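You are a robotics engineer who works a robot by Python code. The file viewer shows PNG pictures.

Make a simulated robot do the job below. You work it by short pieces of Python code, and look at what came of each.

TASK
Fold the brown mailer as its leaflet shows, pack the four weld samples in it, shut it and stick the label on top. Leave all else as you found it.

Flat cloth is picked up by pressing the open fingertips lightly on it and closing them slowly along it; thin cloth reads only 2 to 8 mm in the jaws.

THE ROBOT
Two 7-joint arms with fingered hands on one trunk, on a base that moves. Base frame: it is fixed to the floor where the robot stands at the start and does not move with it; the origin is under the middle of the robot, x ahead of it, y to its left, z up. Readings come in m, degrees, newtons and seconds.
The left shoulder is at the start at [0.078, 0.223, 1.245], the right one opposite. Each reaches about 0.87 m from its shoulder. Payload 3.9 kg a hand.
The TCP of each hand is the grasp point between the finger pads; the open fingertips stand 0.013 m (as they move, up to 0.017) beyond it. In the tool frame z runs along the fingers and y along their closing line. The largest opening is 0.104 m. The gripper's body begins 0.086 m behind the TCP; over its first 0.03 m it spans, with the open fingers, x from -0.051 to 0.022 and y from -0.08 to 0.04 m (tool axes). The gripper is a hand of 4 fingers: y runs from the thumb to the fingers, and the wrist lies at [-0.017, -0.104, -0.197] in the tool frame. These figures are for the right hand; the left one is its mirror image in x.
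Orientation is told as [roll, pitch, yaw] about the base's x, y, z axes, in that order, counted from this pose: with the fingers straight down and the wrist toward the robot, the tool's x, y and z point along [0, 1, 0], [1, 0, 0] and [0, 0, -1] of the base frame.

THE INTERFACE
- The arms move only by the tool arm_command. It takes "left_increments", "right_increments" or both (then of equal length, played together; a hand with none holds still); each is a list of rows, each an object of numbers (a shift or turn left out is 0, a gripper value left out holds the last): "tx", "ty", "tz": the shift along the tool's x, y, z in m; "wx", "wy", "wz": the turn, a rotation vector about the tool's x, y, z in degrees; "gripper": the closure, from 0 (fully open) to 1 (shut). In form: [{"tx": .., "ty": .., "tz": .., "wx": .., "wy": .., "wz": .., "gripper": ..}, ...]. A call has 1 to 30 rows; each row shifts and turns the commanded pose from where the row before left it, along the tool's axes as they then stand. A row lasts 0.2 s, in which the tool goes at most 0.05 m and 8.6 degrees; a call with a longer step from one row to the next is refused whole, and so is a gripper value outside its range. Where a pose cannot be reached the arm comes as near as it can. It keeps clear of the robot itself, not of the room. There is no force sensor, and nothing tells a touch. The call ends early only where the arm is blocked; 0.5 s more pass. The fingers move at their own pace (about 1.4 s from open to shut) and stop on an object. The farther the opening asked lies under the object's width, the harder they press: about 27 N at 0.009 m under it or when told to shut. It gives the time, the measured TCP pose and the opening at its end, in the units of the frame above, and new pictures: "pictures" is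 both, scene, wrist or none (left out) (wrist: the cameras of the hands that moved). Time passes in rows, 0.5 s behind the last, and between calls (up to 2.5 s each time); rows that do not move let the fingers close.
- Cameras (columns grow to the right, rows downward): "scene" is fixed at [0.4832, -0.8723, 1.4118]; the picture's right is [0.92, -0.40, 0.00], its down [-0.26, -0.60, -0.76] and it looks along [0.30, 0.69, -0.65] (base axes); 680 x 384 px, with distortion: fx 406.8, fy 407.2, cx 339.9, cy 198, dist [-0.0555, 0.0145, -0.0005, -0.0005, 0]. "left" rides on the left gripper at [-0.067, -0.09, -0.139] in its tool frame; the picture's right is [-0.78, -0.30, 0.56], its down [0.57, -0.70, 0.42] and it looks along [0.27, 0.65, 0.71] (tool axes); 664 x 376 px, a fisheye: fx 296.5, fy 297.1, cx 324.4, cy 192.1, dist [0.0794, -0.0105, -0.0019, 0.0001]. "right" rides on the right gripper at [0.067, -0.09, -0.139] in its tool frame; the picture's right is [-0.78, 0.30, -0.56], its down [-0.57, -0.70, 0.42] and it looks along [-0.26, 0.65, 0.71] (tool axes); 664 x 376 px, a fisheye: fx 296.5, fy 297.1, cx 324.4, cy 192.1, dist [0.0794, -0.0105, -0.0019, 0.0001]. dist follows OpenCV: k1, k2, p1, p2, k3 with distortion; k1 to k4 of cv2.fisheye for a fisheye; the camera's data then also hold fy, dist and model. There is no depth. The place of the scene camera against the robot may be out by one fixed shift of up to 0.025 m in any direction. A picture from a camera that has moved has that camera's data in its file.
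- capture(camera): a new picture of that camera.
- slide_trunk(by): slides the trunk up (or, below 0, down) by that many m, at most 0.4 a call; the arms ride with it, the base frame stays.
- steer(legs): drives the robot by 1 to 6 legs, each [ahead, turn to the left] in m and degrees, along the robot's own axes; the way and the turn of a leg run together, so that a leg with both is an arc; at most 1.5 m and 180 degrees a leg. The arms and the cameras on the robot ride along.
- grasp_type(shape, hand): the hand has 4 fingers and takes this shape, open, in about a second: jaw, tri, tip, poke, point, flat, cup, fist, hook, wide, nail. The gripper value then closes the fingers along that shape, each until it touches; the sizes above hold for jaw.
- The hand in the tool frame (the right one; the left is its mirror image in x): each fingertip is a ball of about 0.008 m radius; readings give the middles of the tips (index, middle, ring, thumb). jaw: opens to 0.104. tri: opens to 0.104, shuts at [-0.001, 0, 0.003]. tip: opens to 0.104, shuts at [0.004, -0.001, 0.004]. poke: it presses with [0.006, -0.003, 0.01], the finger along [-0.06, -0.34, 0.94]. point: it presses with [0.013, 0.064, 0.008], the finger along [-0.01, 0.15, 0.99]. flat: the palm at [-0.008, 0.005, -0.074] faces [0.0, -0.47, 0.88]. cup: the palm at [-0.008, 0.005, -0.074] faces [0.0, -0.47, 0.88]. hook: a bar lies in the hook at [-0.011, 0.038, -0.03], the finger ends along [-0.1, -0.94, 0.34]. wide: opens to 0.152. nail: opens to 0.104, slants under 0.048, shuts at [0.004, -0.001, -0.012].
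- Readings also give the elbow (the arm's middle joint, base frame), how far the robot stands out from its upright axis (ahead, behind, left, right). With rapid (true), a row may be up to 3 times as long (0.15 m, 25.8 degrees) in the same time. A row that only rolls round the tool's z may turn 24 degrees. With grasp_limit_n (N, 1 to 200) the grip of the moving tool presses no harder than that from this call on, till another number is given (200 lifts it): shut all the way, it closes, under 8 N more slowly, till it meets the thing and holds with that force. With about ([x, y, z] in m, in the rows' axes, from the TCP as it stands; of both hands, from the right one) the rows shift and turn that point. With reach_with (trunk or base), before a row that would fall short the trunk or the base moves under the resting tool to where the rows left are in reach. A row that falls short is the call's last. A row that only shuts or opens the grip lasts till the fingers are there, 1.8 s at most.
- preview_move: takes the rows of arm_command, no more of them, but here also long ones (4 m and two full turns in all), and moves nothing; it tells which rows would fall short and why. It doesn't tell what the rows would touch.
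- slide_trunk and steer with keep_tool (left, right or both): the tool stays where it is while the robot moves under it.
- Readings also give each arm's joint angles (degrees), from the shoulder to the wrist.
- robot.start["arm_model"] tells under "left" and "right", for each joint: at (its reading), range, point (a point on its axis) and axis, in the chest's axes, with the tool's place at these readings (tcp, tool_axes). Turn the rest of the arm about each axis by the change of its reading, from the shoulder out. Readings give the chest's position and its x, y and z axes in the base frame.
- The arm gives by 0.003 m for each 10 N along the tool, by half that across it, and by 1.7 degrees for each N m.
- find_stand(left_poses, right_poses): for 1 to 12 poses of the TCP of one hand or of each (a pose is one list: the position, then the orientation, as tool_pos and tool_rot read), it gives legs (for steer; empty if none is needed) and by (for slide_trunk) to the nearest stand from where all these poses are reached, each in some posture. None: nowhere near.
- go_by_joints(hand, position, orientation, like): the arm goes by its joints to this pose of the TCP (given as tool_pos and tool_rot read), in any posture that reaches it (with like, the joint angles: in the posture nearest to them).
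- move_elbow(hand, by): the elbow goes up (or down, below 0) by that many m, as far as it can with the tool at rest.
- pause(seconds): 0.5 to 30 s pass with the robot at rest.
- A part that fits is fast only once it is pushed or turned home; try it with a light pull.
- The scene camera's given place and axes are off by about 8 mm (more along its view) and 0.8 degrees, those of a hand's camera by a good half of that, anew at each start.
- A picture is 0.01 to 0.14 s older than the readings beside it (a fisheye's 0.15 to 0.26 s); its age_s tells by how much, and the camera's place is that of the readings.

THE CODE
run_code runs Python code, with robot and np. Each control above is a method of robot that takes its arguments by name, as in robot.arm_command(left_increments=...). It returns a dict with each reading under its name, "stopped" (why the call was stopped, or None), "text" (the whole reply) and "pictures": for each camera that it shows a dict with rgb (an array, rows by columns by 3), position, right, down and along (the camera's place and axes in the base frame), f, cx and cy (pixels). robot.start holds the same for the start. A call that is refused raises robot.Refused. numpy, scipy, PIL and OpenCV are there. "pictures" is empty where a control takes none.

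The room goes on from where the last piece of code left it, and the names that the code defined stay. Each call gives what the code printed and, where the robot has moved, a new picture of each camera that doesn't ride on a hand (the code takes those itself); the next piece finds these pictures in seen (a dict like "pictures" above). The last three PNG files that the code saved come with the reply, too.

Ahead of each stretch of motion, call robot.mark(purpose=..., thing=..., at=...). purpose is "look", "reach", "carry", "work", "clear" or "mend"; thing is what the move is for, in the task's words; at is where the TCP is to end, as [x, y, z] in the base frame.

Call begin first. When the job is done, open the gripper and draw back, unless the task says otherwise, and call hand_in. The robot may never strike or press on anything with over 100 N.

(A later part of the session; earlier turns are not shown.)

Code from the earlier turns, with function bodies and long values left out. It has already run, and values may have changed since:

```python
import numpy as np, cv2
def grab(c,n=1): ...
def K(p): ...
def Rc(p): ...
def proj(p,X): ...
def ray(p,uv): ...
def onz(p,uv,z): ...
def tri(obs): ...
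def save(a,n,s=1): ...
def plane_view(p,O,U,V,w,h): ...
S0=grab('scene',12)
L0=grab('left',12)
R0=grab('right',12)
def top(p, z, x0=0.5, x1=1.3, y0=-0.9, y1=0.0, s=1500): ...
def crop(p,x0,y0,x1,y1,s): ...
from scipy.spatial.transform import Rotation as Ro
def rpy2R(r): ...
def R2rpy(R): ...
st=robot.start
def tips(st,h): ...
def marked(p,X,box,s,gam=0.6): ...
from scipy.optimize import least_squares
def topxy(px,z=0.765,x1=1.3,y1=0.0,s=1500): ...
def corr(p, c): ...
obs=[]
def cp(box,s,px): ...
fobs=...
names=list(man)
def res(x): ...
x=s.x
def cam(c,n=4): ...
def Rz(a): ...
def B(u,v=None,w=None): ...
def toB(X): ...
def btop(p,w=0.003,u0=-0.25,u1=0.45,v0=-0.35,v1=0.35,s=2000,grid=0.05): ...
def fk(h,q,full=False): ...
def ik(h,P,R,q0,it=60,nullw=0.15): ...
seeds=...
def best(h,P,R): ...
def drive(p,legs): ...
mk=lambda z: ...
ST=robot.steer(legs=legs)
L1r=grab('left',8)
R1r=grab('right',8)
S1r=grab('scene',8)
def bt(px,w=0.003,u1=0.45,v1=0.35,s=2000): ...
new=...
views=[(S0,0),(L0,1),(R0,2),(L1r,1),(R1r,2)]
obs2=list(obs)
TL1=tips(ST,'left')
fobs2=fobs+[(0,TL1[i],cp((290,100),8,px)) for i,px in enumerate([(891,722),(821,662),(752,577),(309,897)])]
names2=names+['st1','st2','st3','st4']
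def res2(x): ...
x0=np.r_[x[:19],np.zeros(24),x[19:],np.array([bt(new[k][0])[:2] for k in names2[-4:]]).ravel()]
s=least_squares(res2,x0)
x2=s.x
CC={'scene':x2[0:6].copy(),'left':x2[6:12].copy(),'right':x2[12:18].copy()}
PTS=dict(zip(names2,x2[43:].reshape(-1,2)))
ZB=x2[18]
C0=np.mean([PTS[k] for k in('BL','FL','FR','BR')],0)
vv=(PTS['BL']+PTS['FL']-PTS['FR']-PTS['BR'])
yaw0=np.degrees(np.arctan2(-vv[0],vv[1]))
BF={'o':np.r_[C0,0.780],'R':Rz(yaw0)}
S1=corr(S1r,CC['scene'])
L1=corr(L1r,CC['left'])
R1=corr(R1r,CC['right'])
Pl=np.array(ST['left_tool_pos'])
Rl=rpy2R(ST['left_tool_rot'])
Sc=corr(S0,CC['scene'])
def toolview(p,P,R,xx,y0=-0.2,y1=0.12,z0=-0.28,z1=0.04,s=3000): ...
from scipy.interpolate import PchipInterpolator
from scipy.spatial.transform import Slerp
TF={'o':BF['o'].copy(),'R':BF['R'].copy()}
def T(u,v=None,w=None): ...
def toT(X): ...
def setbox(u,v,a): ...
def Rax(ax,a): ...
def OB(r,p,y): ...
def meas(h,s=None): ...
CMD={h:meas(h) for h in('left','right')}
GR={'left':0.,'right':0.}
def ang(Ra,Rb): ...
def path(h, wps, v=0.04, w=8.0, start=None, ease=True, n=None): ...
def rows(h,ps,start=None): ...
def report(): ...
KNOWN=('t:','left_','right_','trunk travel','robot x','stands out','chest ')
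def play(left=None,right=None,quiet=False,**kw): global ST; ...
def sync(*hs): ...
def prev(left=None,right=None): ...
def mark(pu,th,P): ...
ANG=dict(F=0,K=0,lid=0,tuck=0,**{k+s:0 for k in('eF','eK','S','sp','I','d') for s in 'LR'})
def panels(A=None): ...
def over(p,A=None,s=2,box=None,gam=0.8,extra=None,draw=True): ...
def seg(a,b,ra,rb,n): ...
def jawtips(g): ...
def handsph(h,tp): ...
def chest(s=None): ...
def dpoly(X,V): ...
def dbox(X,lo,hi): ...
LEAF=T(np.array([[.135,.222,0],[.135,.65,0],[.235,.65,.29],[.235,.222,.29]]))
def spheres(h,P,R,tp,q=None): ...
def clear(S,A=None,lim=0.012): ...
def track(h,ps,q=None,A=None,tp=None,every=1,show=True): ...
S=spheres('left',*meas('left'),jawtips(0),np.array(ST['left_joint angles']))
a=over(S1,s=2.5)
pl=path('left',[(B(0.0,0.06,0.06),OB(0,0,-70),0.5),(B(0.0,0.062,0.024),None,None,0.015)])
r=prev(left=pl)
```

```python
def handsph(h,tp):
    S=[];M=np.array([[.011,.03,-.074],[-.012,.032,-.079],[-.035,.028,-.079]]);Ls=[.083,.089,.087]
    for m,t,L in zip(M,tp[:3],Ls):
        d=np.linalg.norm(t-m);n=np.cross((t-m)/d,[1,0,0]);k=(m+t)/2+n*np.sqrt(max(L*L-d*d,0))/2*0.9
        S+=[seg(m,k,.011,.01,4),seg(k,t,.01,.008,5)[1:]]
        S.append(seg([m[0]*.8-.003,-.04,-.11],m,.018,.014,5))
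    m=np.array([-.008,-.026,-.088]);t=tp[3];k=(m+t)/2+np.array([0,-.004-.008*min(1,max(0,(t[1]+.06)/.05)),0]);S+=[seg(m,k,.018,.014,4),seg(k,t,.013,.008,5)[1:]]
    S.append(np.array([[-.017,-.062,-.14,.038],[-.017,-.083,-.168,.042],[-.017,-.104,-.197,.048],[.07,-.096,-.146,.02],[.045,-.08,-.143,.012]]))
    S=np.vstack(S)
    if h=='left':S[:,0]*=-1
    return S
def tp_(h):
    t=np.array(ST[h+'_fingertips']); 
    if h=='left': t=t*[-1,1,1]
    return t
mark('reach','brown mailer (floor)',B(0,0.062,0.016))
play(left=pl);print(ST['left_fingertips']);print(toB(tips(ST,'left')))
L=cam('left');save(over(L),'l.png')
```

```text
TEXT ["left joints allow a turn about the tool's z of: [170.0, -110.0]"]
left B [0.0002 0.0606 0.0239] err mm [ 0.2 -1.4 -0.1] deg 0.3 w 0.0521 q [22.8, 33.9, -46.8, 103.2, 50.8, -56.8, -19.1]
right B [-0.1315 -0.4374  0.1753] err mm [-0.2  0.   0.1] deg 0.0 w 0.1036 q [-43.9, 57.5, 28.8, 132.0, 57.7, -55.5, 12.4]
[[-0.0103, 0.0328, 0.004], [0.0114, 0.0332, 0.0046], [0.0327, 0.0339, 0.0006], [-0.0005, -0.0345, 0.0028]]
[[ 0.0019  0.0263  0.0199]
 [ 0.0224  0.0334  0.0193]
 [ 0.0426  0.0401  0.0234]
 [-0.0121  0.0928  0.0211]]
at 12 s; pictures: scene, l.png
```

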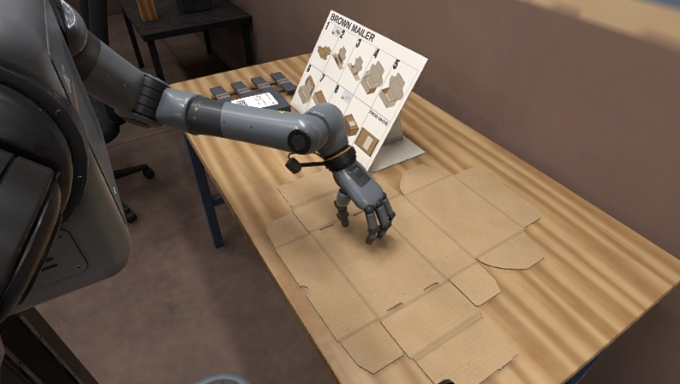

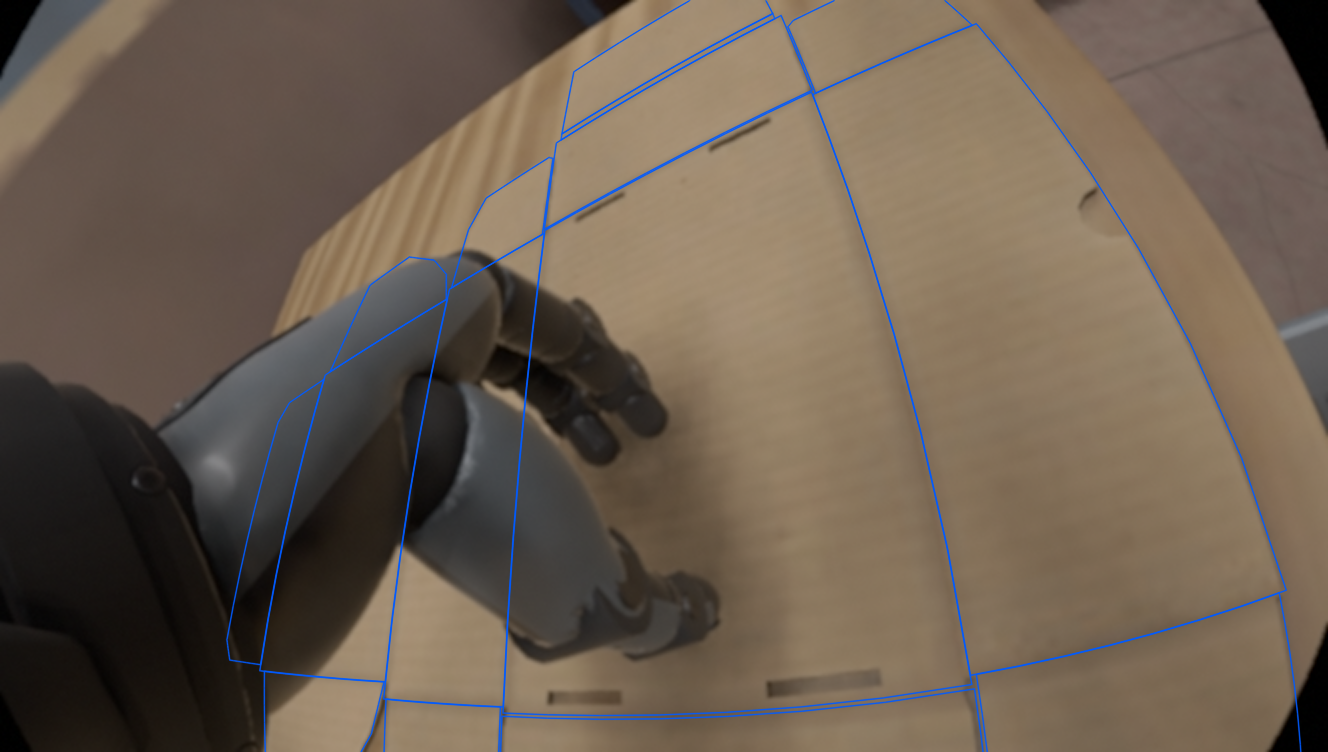

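```python
mark('work','brown mailer (hold the floor down)',B(0,0.062,0.011))
play(left=path('left',[(B(0,0.062,0.0110),)],v=0.006));print(ST['left_fingertips']);print(toB(tips(ST,'left')))
```

```text
TEXT ["left joints allow a turn about the tool's z of: [170.0, -100.0]"]
left B [0.0007 0.0614 0.0149] err mm [ 0.7 -0.6  3.9] deg 0.2 w 0.0518 q [22.8, 33.2, -47.3, 101.5, 50.8, -55.7, -20.0]
right B [-0.1323 -0.4374  0.1746] err mm [-0.9  0.  -0.6] deg 0.1 w 0.1036 q [-43.9, 57.5, 28.7, 132.0, 57.6, -55.4, 12.4]
[[-0.0103, 0.0328, 0.004], [0.0099, 0.0343, 0.0043], [0.0327, 0.0339, 0.0006], [-0.0005, -0.0345, 0.0028]]
[[ 0.0022  0.027   0.0109]
 [ 0.0217  0.0325  0.0107]
 [ 0.043   0.0407  0.0144]
 [-0.0116  0.0936  0.012 ]]
at 14 s; pictures: scene
```

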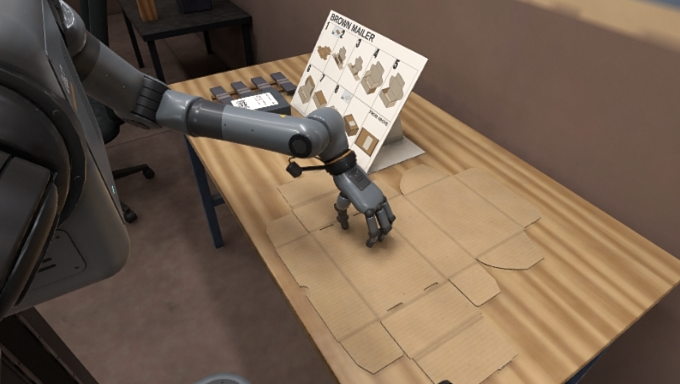

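```python
def unit(a): a=np.array(a,float);return a/np.linalg.norm(a)
def align(ft,nt,f,n):
    def fr(a,b): a=unit(a);b=unit(np.array(b)-a*(a@np.array(b)));return np.array([a,b,np.cross(a,b)]).T
    return fr(f,n)@fr(ft,nt).T
def mir(h,t): return np.array(t)*([-1,1,1] if h=='left' else 1)
WIDE=np.array([[.012,.087,-.014],[-.011,.088,-.013],[-.035,.087,-.016],[0,-.085,-.013]])
FT=unit([0,.66,.75]);NT=unit([0,-.75,.66])
def backpose(h,phi,r,vt,slope,sweep,tp=WIDE,off=0.0095):
    s=1 if h=='left' else -1;ph=np.radians(phi);e=np.array([np.cos(ph),0,np.sin(ph)]);n=np.array([-np.sin(ph),0,np.cos(ph)])
    a,b=np.radians([slope,sweep]);f=np.cos(a)*(np.cos(b)*np.array([0,-s,0])+np.sin(b)*e)-np.sin(a)*n
    R=BF['R']@align(FT,NT,f,n);tip=B(np.array([.0805,s*vt,.001])+r*e-off*n)
    return tip-R@mir(h,tp[1]),R
ST0=dict(ST)
def fake(bu,cz,bv=0.043):
    global ST
    ST=dict(ST0);ST['chest position']=list(T(bu,bv,cz-0.78))
setbox(-0.14,0,0)
for D,cz in[(0.45,1.243),(0.45,1.15),(0.41,1.243),(0.41,1.17)]:
    fake(-0.14-D,cz);print('D',D,cz);c,Rch=chest()
    for phi,sl,sw in[(10,18,15),(45,5,-5),(90,0,-20),(115,0,-20)]:
        P,R=backpose('left',phi,0.055,0.105,sl,sw)
        o=[ik('left',Rch.T@(P-c),Rch.T@R,s_) for s_ in seeds+[[30,30,-50,80,50,-60,-140],[30,30,-50,80,-120,60,-20],[40,40,-70,70,0,70,-100]]]
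        o=[a for a in o if a[1]<0.003];seen_=[]
        for q,e,m in sorted(o,key=lambda a:-a[2]):
            if any(np.abs(q-x_)[4:].max()<40 for x_ in seen_):continue
            seen_.append(q);print('  ',phi,np.round(q),int(m),clear(spheres('left',P,R,WIDE,q),{'K':phi,'F':90}))
ST=ST0;setbox(0,0,0)
d=ray(S1,[(131,250),(120,272),(85,130)])
for dd in d:
    t=(-0.457-0.11-S1['position'][1])/dd[1];print(chest()[1].T@(S1['position']+t*dd-chest()[0]))
```

```text
D 0.45 1.243
   10 [  14.   25.  -21.   56.  -58.   63. -124.] 47 K:-5(#31) lid:1(#7) eKL:-11(#29) SL:6(#28) IL:12(#52) dL:2(#7) table:-12(#52)
   10 [ 10.  13.   1.  78.  92. -72.  82.] 36 K:-5(#31) lid:1(#7) eKL:-11(#29) SL:6(#28) dL:2(#7) table:-11(#33)
   10 [  23.   42.  -56.   63.  -16.   50. -139.] 33 K:-5(#31) lid:1(#7) eKL:-11(#29) SL:6(#28) dL:2(#7) table:-11(#33)
   10 [  65.   45. -117.   58. -133.  -59.   25.] 29 K:-5(#31) lid:1(#7) eKL:-11(#29) SL:6(#28) dL:2(#7) table:-11(#33)
   10 [  68.  -16.  139.   71.  158.  108. -160.] 5 K:-5(#31) lid:1(#7) eKL:-11(#29) SL:6(#28) dL:2(#7) table:-11(#33)
   45 [ 26.  22.  -8.  52. 111. -91.  33.] 23 K:-1(#6) lid:0(#6) eKL:-13(#38) dL:0(#6) table:8(#33)
   45 [  62.   32. -121.   31. -141.  -89.    0.] 23 K:-1(#6) lid:0(#6) eKL:-13(#38) dL:0(#6) table:8(#33)
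   45 [  29.   20.  -16.   27.  -65.   94. -170.] 2 K:-1(#6) lid:0(#6) eKL:-13(#38) dL:0(#6) table:-21(#52)
   90 [ 19.  44. -30.  83. 120. -70.  -0.] 43 K:0(#6) lid:0(#6) eKL:-6(#38) dL:-1(#2)
   90 [ 19.  40. -37.  62. -55.  74. 159.] 12 K:0(#6) lid:0(#6) eKL:-6(#38) dL:-1(#2)
   115 [  7.  42. -23.  93. 113. -62. -23.] 51 K:0(#6) lid:0(#6) eFL:8(#46) eKL:-6(#38) dL:-1(#2)
   115 [  6.  36. -26.  72. -63.  67. 137.] 35 K:0(#6) lid:0(#6) eFL:8(#46) eKL:-6(#38) dL:-1(#2)
D 0.45 1.15
   10 [  11.   33.  -21.   75.  -58.   58. -109.] 56 K:-5(#31) lid:1(#7) eKL:-11(#29) SL:6(#28) dL:2(#7) table:-16(#52)
   10 [  25.   56.  -57.   83.  -13.   42. -131.] 41 K:-5(#31) lid:1(#7) eKL:-11(#29) SL:6(#28) IL:12(#52) dL:2(#7) table:-11(#33)
   10 [  7.  17.   0.  96.  91. -71.  98.] 40 K:-5(#31) lid:1(#7) eKL:-11(#29) SL:6(#28) dL:2(#7) table:-11(#33)
   10 [  76.   59. -117.   78. -135.  -52.   28.] 28 K:-5(#31) lid:1(#7) eKL:-11(#29) SL:6(#28) dL:2(#7) table:-11(#33)
   45 [ 19.  27.  -5.  77. 114. -88.  50.] 27 K:-1(#6) lid:0(#6) eKL:-13(#38) dL:0(#6) table:8(#33)
   45 [  21.   26.  -13.   55.  -63.   89. -151.] 21 K:-1(#6) lid:0(#6) eKL:-13(#38) dL:0(#6) table:-29(#52)
   45 [  76.   49. -121.   59. -143.  -79.    0.] 21 K:-1(#6) lid:0(#6) eKL:-13(#38) dL:0(#6) table:8(#33)
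   90 [ 14.  42. -15.  98. 112. -77.  16.] 38 K:0(#6) lid:0(#6) eKL:-6(#38) dL:-1(#2)
   90 [ 30.  62. -58.  83. -30.  61. 161.] 10 K:0(#6) lid:0(#6) eKL:-6(#38) dL:-1(#2)
   115 [  5.  50. -18. 108. 114. -60.  -9.] 35 K:0(#6) lid:0(#6) eFL:8(#46) eKL:-6(#38) dL:-1(#2)
   115 [  7.  49. -28.  89. -56.  61. 148.] 24 K:0(#6) lid:0(#6) eFL:8(#46) eKL:-6(#38) dL:-1(#2)
D 0.41 1.243
   10 [   6.   27.  -21.   66.  -59.   61. -123.] 49 K:-5(#31) lid:1(#7) eKL:-11(#29) SL:6(#28) IL:12(#52) dL:2(#7) table:-12(#52)
   10 [  2.  15.  -1.  87.  93. -71.  83.] 37 K:-5(#31) lid:1(#7) eKL:-11(#29) SL:6(#28) dL:2(#7) table:-11(#33)
   10 [  64.   51. -116.   68. -133.  -56.   19.] 30 K:-5(#31) lid:1(#7) eKL:-11(#29) SL:6(#28) dL:2(#7) table:-11(#33)
   10 [  70.  -20.  142.   81.  158.  113. -164.] 2 K:-5(#31) lid:1(#7) eKL:-11(#29) SL:6(#28) dL:2(#7) table:-11(#33)
   45 [ 16.  25.  -9.  67. 113. -88.  36.] 26 K:-1(#6) lid:0(#6) eKL:-13(#38) dL:0(#6) table:8(#33)
   45 [  65.   40. -122.   48. -142.  -82.   -7.] 22 K:-1(#6) lid:0(#6) eKL:-13(#38) dL:0(#6) table:8(#33)
   45 [  18.   22.  -14.   44.  -66.   91. -165.] 7 K:-1(#6) lid:0(#6) eKL:-13(#38) dL:0(#6) table:-24(#52)
   90 [ 11.  46. -27.  92. 118. -68.   2.] 46 K:0(#6) lid:0(#6) eKL:-6(#38) dL:-1(#2)
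   90 [ 13.  46. -39.  73. -52.  69. 159.] 12 K:0(#6) lid:0(#6) eKL:-6(#38) dL:-1(#2)
   115 [ -0.  45. -23. 101. 113. -59. -23.] 43 K:0(#6) lid:0(#6) eFL:8(#46) eKL:-6(#38) dL:-1(#2)
   115 [ -1.  39. -26.  80. -63.  64. 136.] 35 K:0(#6) lid:0(#6) eFL:8(#46) eKL:-6(#38) dL:-1(#2)
D 0.41 1.17
   10 [   4.   34.  -21.   81.  -59.   56. -111.] 56 K:-5(#31) lid:1(#7) eKL:-11(#29) SL:6(#28) dL:2(#7) table:-16(#52)
   10 [  0.  18.  -1. 101.  92. -70.  96.] 40 K:-5(#31) lid:1(#7) eKL:-11(#29) SL:6(#28) dL:2(#7) table:-11(#33)
   10 [  72.   61. -116.   84. -135.  -50.   22.] 28 K:-5(#31) lid:1(#7) eKL:-11(#29) SL:6(#28) dL:2(#7) table:-11(#33)
   45 [ 12.  28.  -6.  84. 115. -86.  49.] 28 K:-1(#6) lid:0(#6) eKL:-13(#38) dL:0(#6) table:8(#33)
   45 [  13.   26.  -12.   63.  -64.   88. -152.] 20 K:-1(#6) lid:0(#6) eKL:-13(#38) dL:0(#6) table:-29(#52)
   45 [  75.   52. -122.   67. -144.  -76.   -6.] 20 K:-1(#6) lid:0(#6) eKL:-13(#38) dL:0(#6) table:8(#33)
   90 [  6.  44. -14. 104. 111. -75.  15.] 39 K:0(#6) lid:0(#6) eKL:-6(#38) dL:-1(#2)
   90 [ 22.  63. -54.  89. -33.  59. 160.] 12 K:0(#6) lid:0(#6) eKL:-6(#38) dL:-1(#2)
   115 [ -2.  52. -18. 113. 114. -58. -13.] 31 K:0(#6) lid:0(#6) eFL:8(#46) eKL:-6(#38) dL:-1(#2)
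   115 [ -1.  49. -27.  93. -58.  60. 145.] 26 K:0(#6) lid:0(#6) eFL:8(#46) eKL:-6(#38) dL:-1(#2)
[ 0.1288 -0.1292 -0.1402]
[ 0.111  -0.1268 -0.1647]
[ 0.1364 -0.1302 -0.0101]
at 14 s; pictures: none, as the robot has not moved
```

```python
mark('carry','brown mailer (to the table edge)',T(-0.14,0.062,0.015))
play(left=path('left',[(T(-0.055,0.062,0.0120),)],v=0.014));print(toT(tips(ST,'left')))
setbox(-0.055,0,0)
L=cam('left');S=cam('scene');save(over(L),'l.png');save(over(S,s=3,box=(200,100,600,384)),'a.png')
```

```text
TEXT ["left joints allow a turn about the tool's z of: [190.0, -100.0]"]
left B [-0.0525  0.0602  0.0164] err mm [ 2.5 -1.8  4.4] deg 0.6 w 0.0534 q [15.2, 36.4, -48.6, 111.9, 43.6, -55.7, -15.1]
right B [-0.132  -0.437   0.1743] err mm [-0.6  0.4 -0.9] deg 0.0 w 0.1036 q [-43.9, 57.5, 28.8, 132.0, 57.6, -55.5, 12.4]
[[-0.0495  0.025   0.0115]
 [-0.0313  0.0314  0.0124]
 [-0.0101  0.0396  0.0163]
 [-0.0648  0.0924  0.0134]]
at 15 s; pictures: scene, l.png, a.png
```

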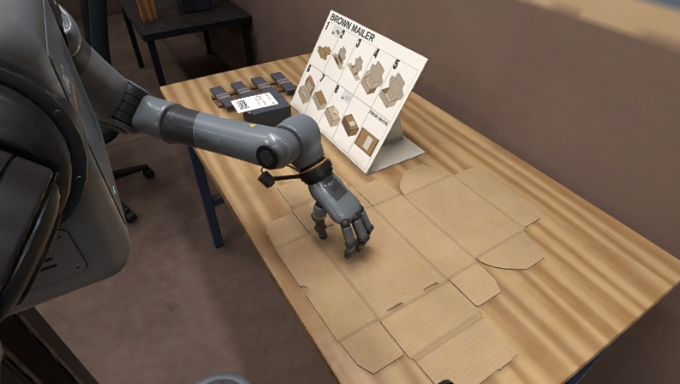

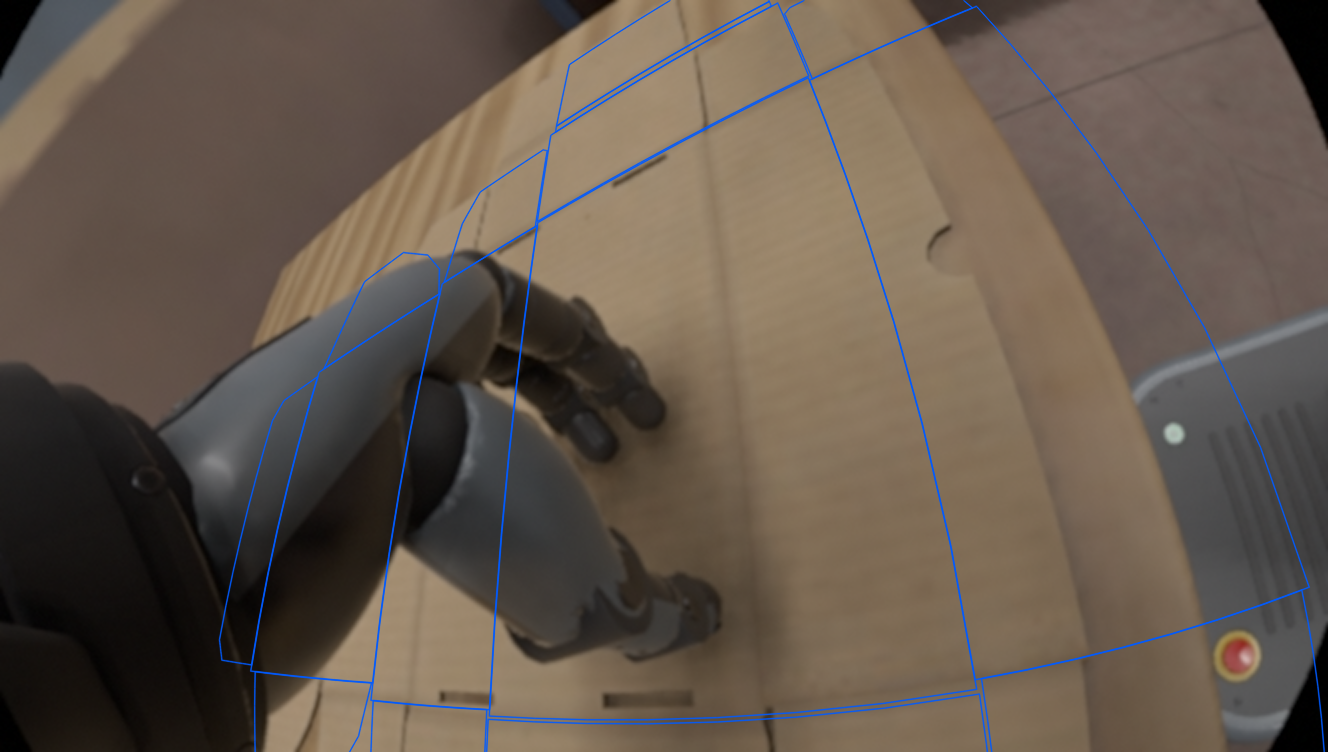

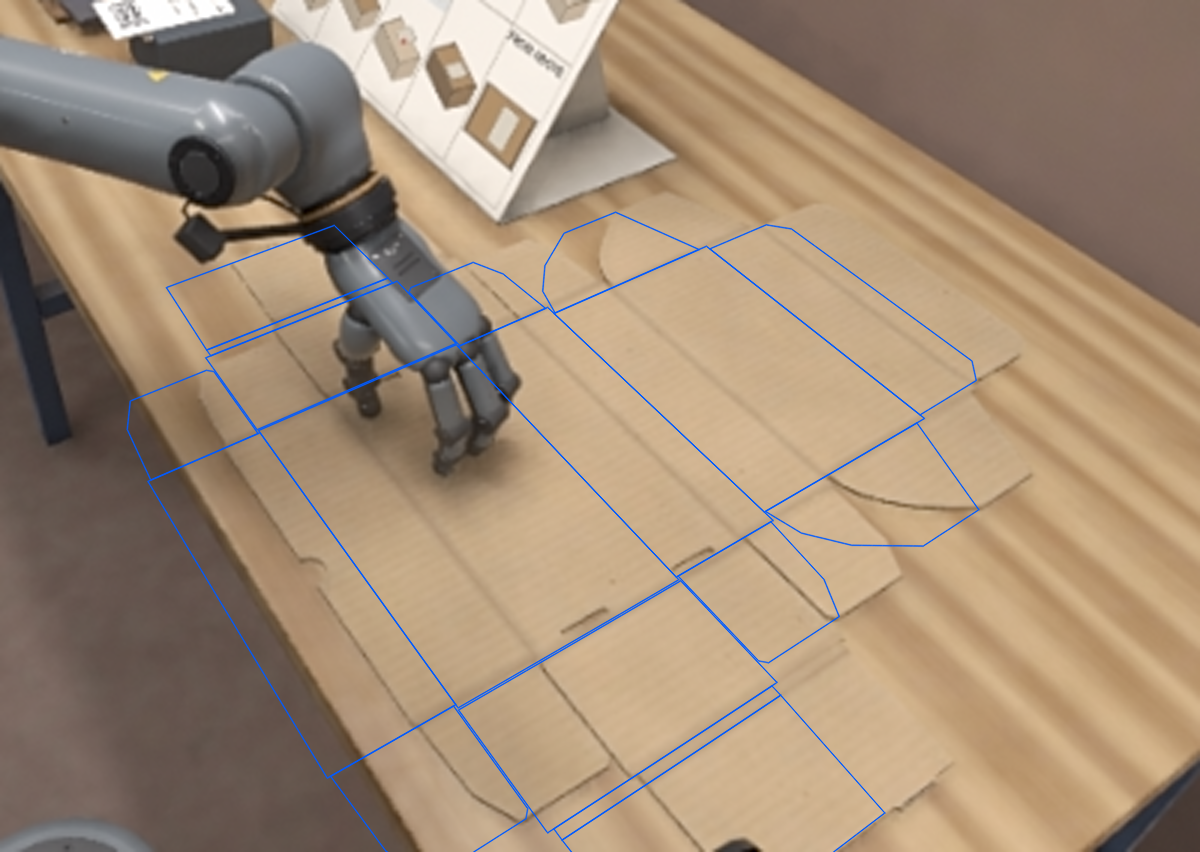

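```python
setbox(0,0,0)
L=cam('left',10);S=cam('scene',10);R=cam('right',10)
save(marked(S,tips(ST,'left'),(305,205,385,270),16),'a.png')
save(marked(L,tips(ST,'left'),(250,140,380,340),6),'b.png')
print(proj(R,tips(ST,'left')));print(ST['left_fingertips'])
```

```text
[[ -4.9714  32.0931]
 [  3.5226  23.2612]
 [ 12.7246  11.76  ]
 [-34.8401  17.5375]]
[[-0.0094, 0.034, 0.005], [0.0099, 0.0343, 0.0043], [0.0327, 0.0339, 0.0006], [-0.0005, -0.0345, 0.0028]]
at 15 s; pictures: a.png, b.png
```

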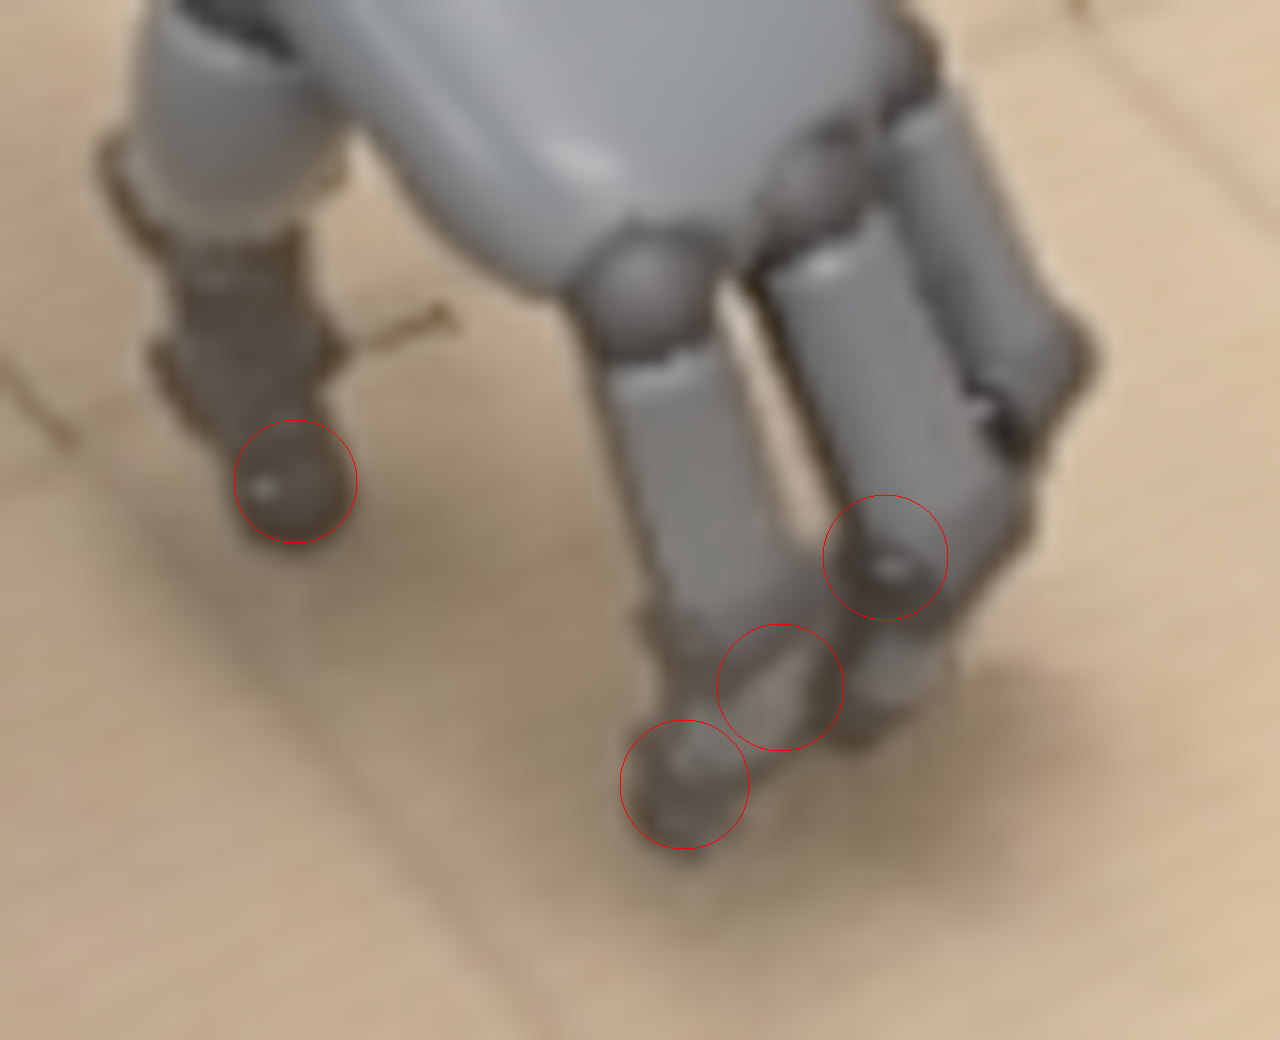

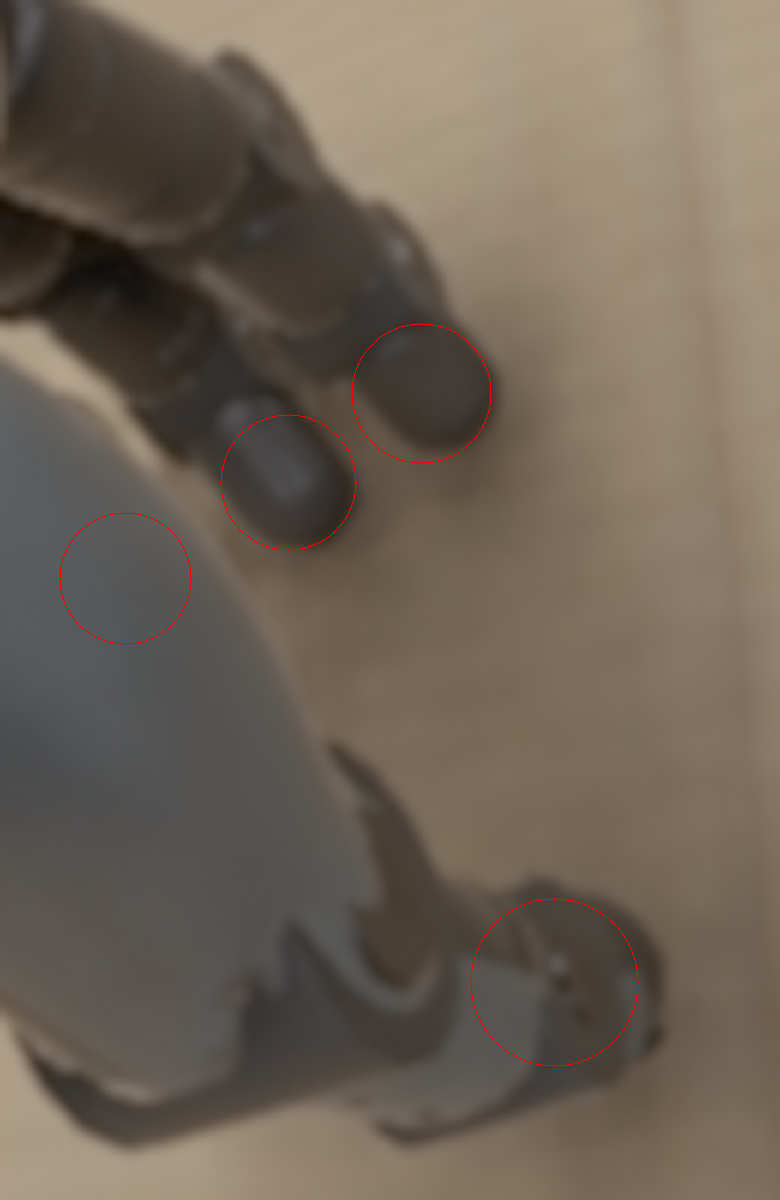

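```python
mark('mend','brown mailer (press with the pads)',B(0.01,0.105,0.0))
play(left=path('left',[(B(-0.048,0.064,0.026),None,0.5,0.012),(B(0.01,0.105,0.026),OB(0,0,-80),0.0)]),quiet=True)
ST=robot.grasp_type(shape='wide',hand='left');GR['left']=0.;report();print(ST['left_fingertips']);print(toB(tips(ST,'left')))
L=cam('left');S=cam('scene');save(over(L),'l.png');save(over(S,s=3,box=(200,100,600,384)),'a.png')
```

```text
TEXT ["left joints allow a turn about the tool's z of: [160.0, -130.0]"]
left B [0.0108 0.1037 0.028 ] err mm [ 0.8 -1.3  2. ] deg 0.2 w 0.1496 q [25.9, 39.8, -44.6, 100.8, 67.1, -58.8, -36.2]
right B [-0.1317 -0.4371  0.1743] err mm [-0.3  0.4 -0.9] deg 0.0 w 0.1036 q [-43.9, 57.5, 28.8, 132.0, 57.7, -55.5, 12.4]
[[-0.0149, 0.0816, -0.0143], [0.0118, 0.082, -0.0117], [0.0377, 0.0785, -0.0129], [0.0002, -0.0832, -0.0145]]
[[ 0.0104  0.0207  0.0424]
 [ 0.0368  0.025   0.0399]
 [ 0.0616  0.033   0.0411]
 [-0.0035  0.1856  0.0424]]
at 18 s; pictures: scene, l.png, a.png
```

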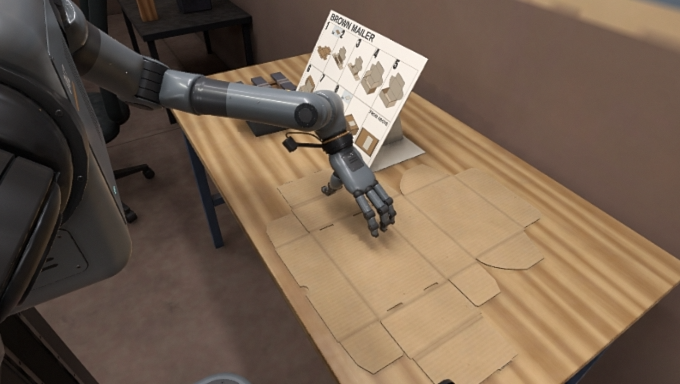

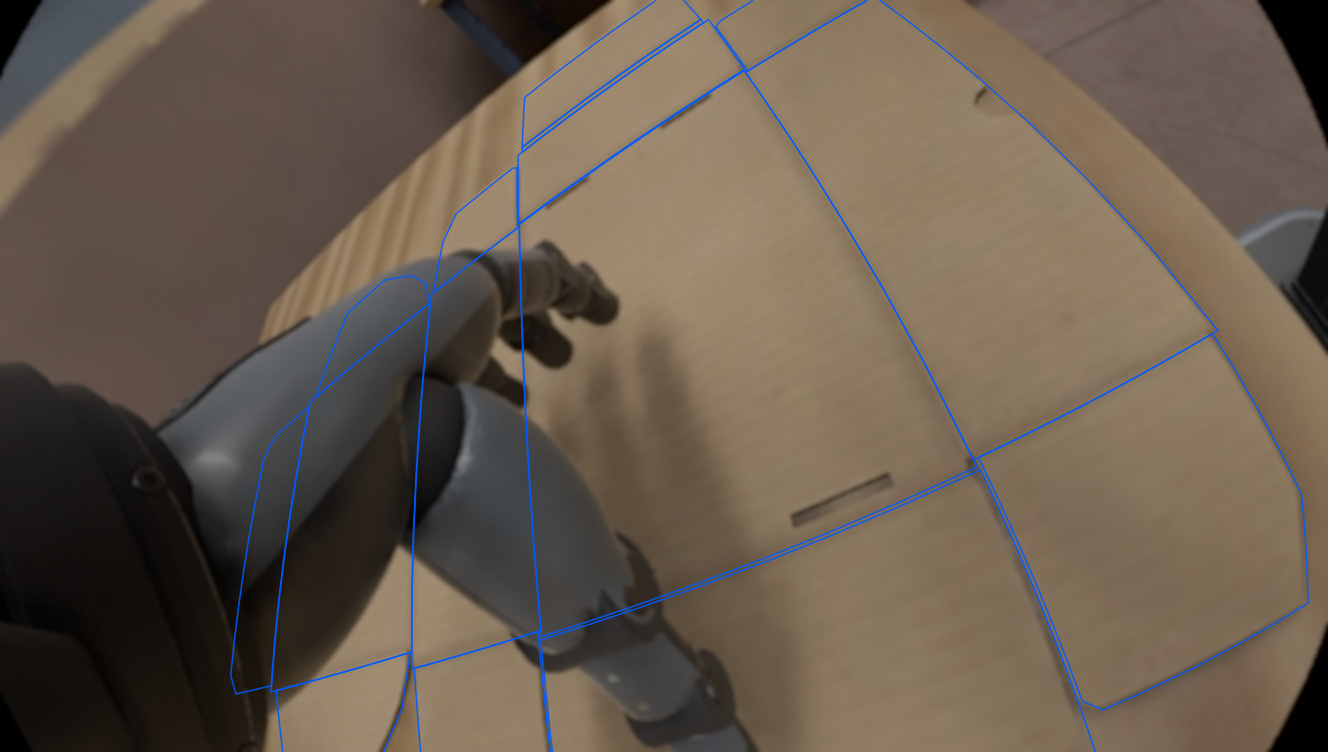

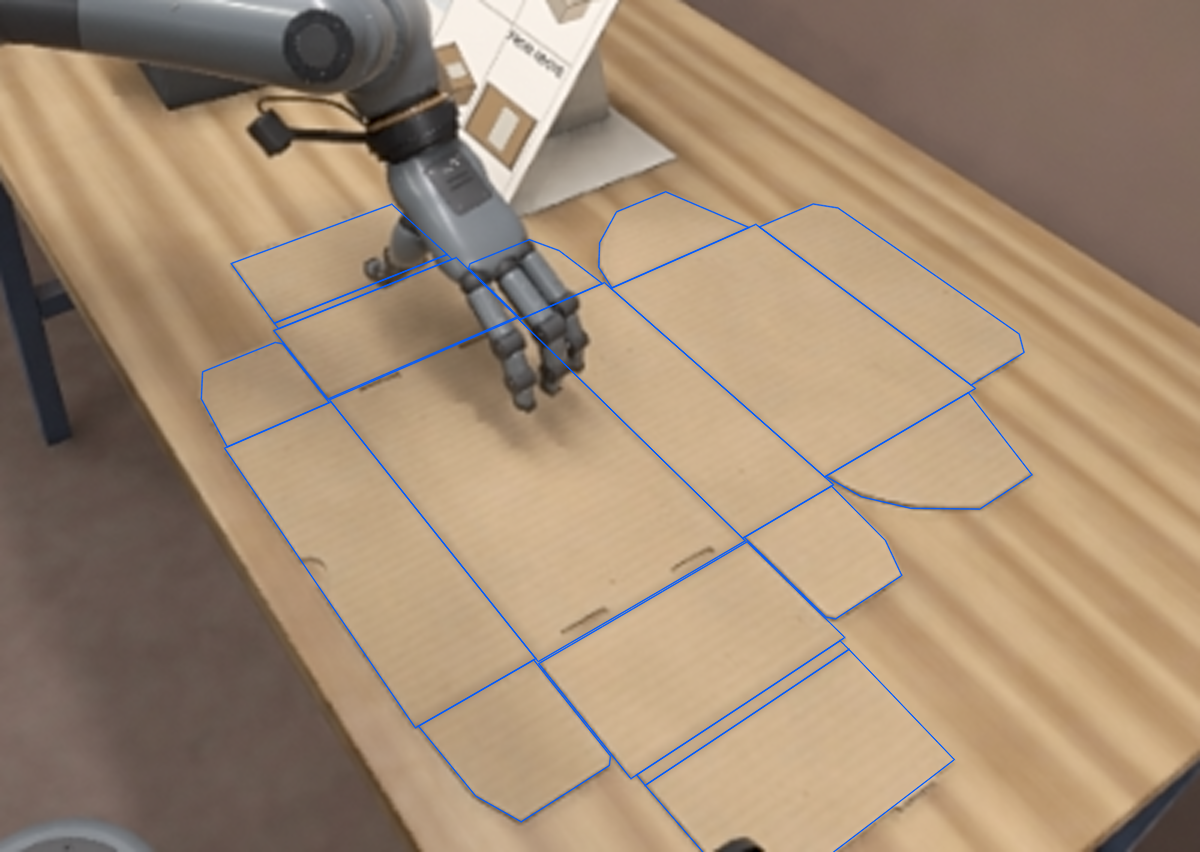

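```python
WIDE=tp_('left')
mark('carry','brown mailer (to the table edge)',T(-0.045,0.105,-0.004))
Rh=OB(0,0,-80)
p1=path('left',[(T(0.01,0.105,0.002),Rh,0,0.012),(T(0.01,0.105,-0.0085),None,0,0.005)])
p2=path('left',[(T(-0.045,0.105,-0.0085),)],v=0.012,start=p1[-1])
play(left=p1+p2);print(toT(tips(ST,'left')));print(ST['left_fingertips'])
setbox(-0.055,0,0)
L=cam('left');S=cam('scene');save(over(L),'l.png');save(over(S,s=3,box=(200,100,600,384)),'a.png')
```

```text
TEXT ["left joints allow a turn about the tool's z of: [180.0, -110.0]"]
left B [-0.0418  0.1016 -0.0044] err mm [ 3.2 -3.4  4.1] deg 0.7 w 0.1521 q [17.7, 41.7, -46.9, 107.2, 60.7, -54.1, -34.2]
right B [-0.1321 -0.4371  0.1743] err mm [-0.8  0.3 -0.9] deg 0.0 w 0.1036 q [-43.9, 57.5, 28.8, 132.0, 57.6, -55.5, 12.4]
[[-0.0419  0.0187  0.0105]
 [-0.0157  0.0205  0.0103]
 [ 0.0094  0.0266  0.0134]
 [-0.0569  0.1847  0.0098]]
[[-0.0149, 0.0816, -0.0143], [0.0112, 0.0846, -0.0139], [0.037, 0.0831, -0.0168], [0.0002, -0.0844, -0.0149]]
at 20 s; pictures: scene, l.png, a.png
```

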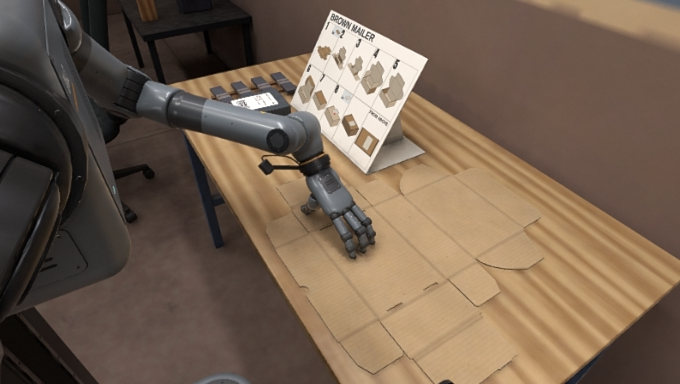

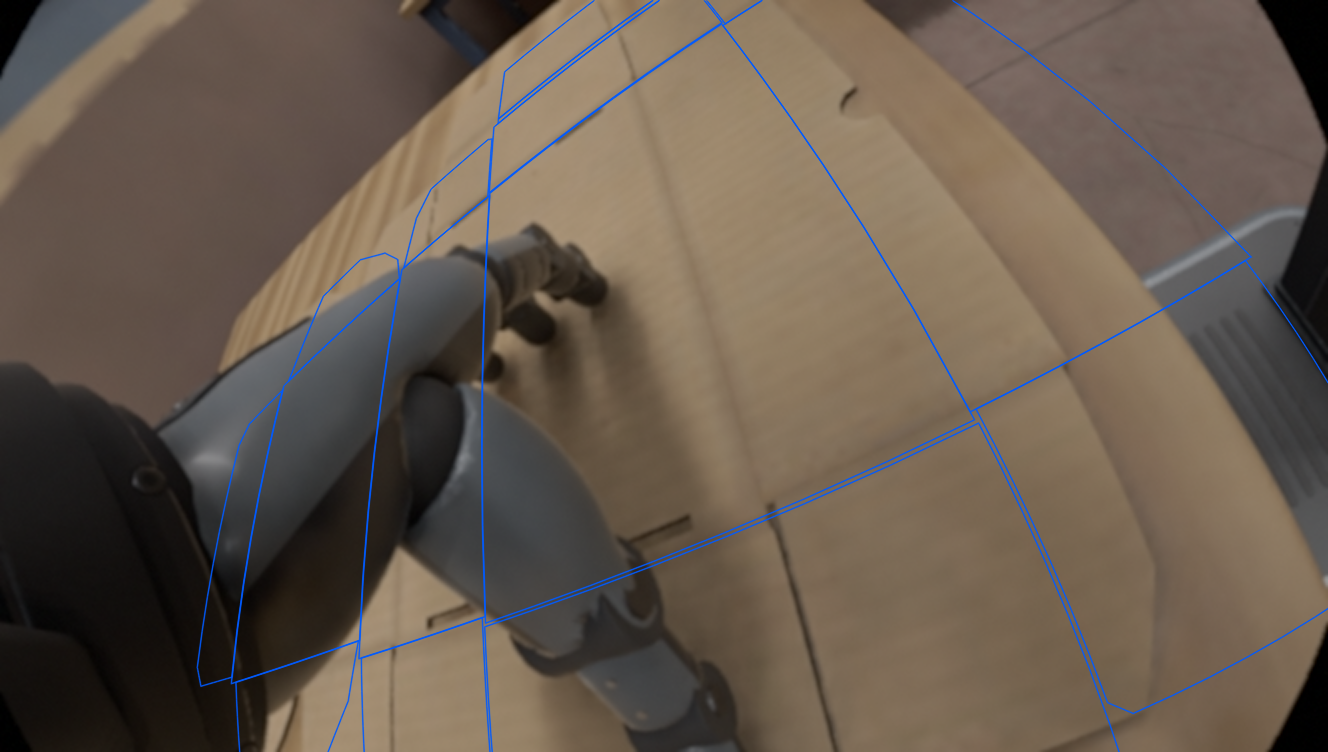

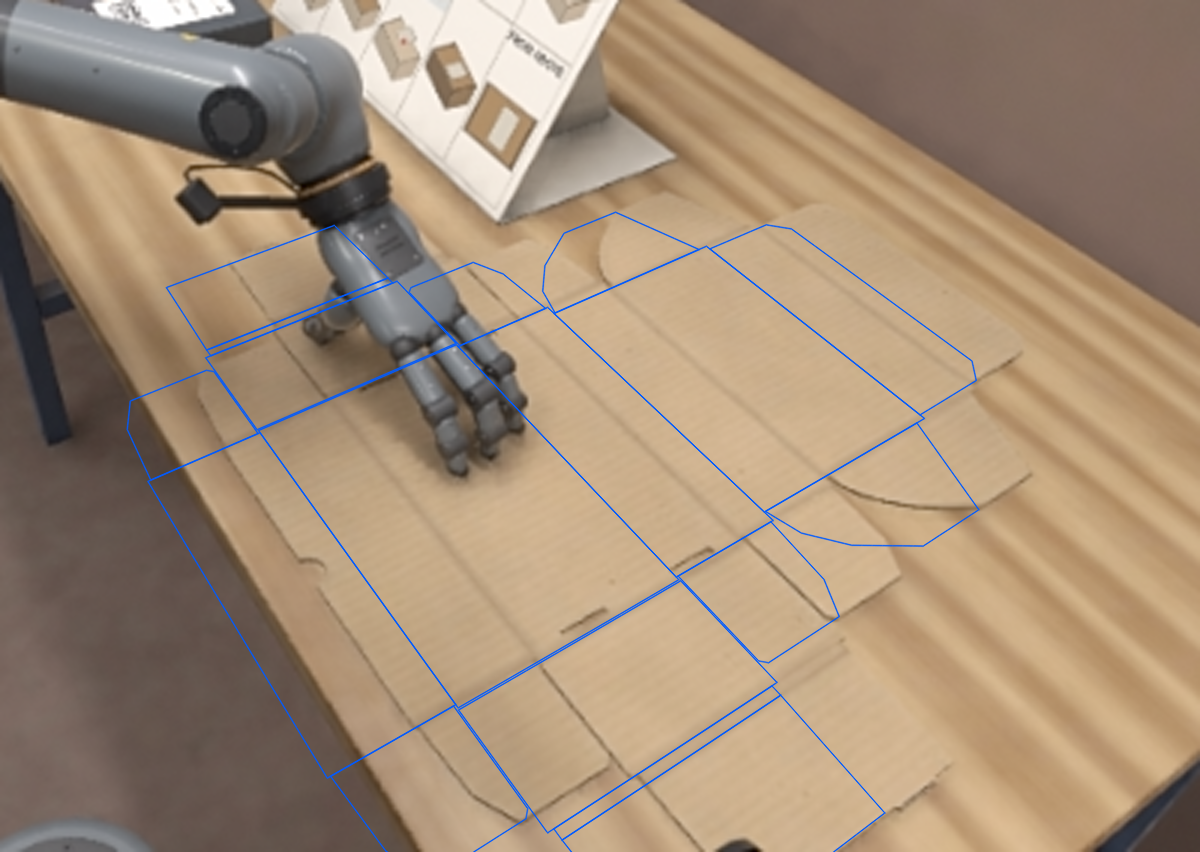

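```python
setbox(0,0,0)
def cmd_tips(h):
    acc=[];R=meas(h)[1]
    for k in range(10):
        d=np.ones(3)*k*0.0001;t=R.T@d
        r=robot.preview_move(**{h+'_increments':[dict(tx=float(t[0]),ty=float(t[1]),tz=float(t[2]))]})
        key_=[x for x in r if 'fingertips' in x][0];acc.append(np.array(r[key_])-d)
    return np.mean(acc,0)
for h in('left','right'):
    c=cmd_tips(h);print(h);print(toT(c));print('meas');print(toT(tips(ST,h)));print('my cmd');print(toT(CMD[h][0]+np.array(ST[h+'_fingertips'])@CMD[h][1].T))
print(ST['chest position'],ST['trunk travel left (down, up)'])
S=cam('scene',8)
d=np.abs(S['rgb']-S0['rgb']).mean(2);save(np.clip(d*12,0,255)[120:,240:580],'a.png',4)
```

```text
left
[[-0.0456  0.0212  0.0056]
 [-0.0194  0.0227  0.0056]
 [ 0.0058  0.0292  0.0087]
 [-0.0598  0.1872  0.0062]]
meas
[[-0.0419  0.0187  0.0105]
 [-0.0157  0.0205  0.0103]
 [ 0.0094  0.0266  0.0134]
 [-0.0569  0.1847  0.0098]]
my cmd
[[-0.0455  0.0221  0.0058]
 [-0.0193  0.0236  0.0054]
 [ 0.0059  0.0296  0.0083]
 [-0.0595  0.1882  0.0064]]
right
[[-0.072  -0.4265  0.172 ]
 [-0.0717 -0.4495  0.171 ]
 [-0.0722 -0.4734  0.175 ]
 [-0.1913 -0.4352  0.174 ]]
meas
[[-0.0721 -0.4264  0.1707]
 [-0.0721 -0.4499  0.1705]
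 [-0.0735 -0.4737  0.1738]
 [-0.1925 -0.4356  0.1734]]
my cmd
[[-0.0714 -0.4267  0.1716]
 [-0.0713 -0.4503  0.1714]
 [-0.0728 -0.474   0.1747]
 [-0.1917 -0.4359  0.1743]]
[0.2642, -0.4558, 1.2436] [-0.697, 0.243]
at 20 s; pictures: scene, a.png
```

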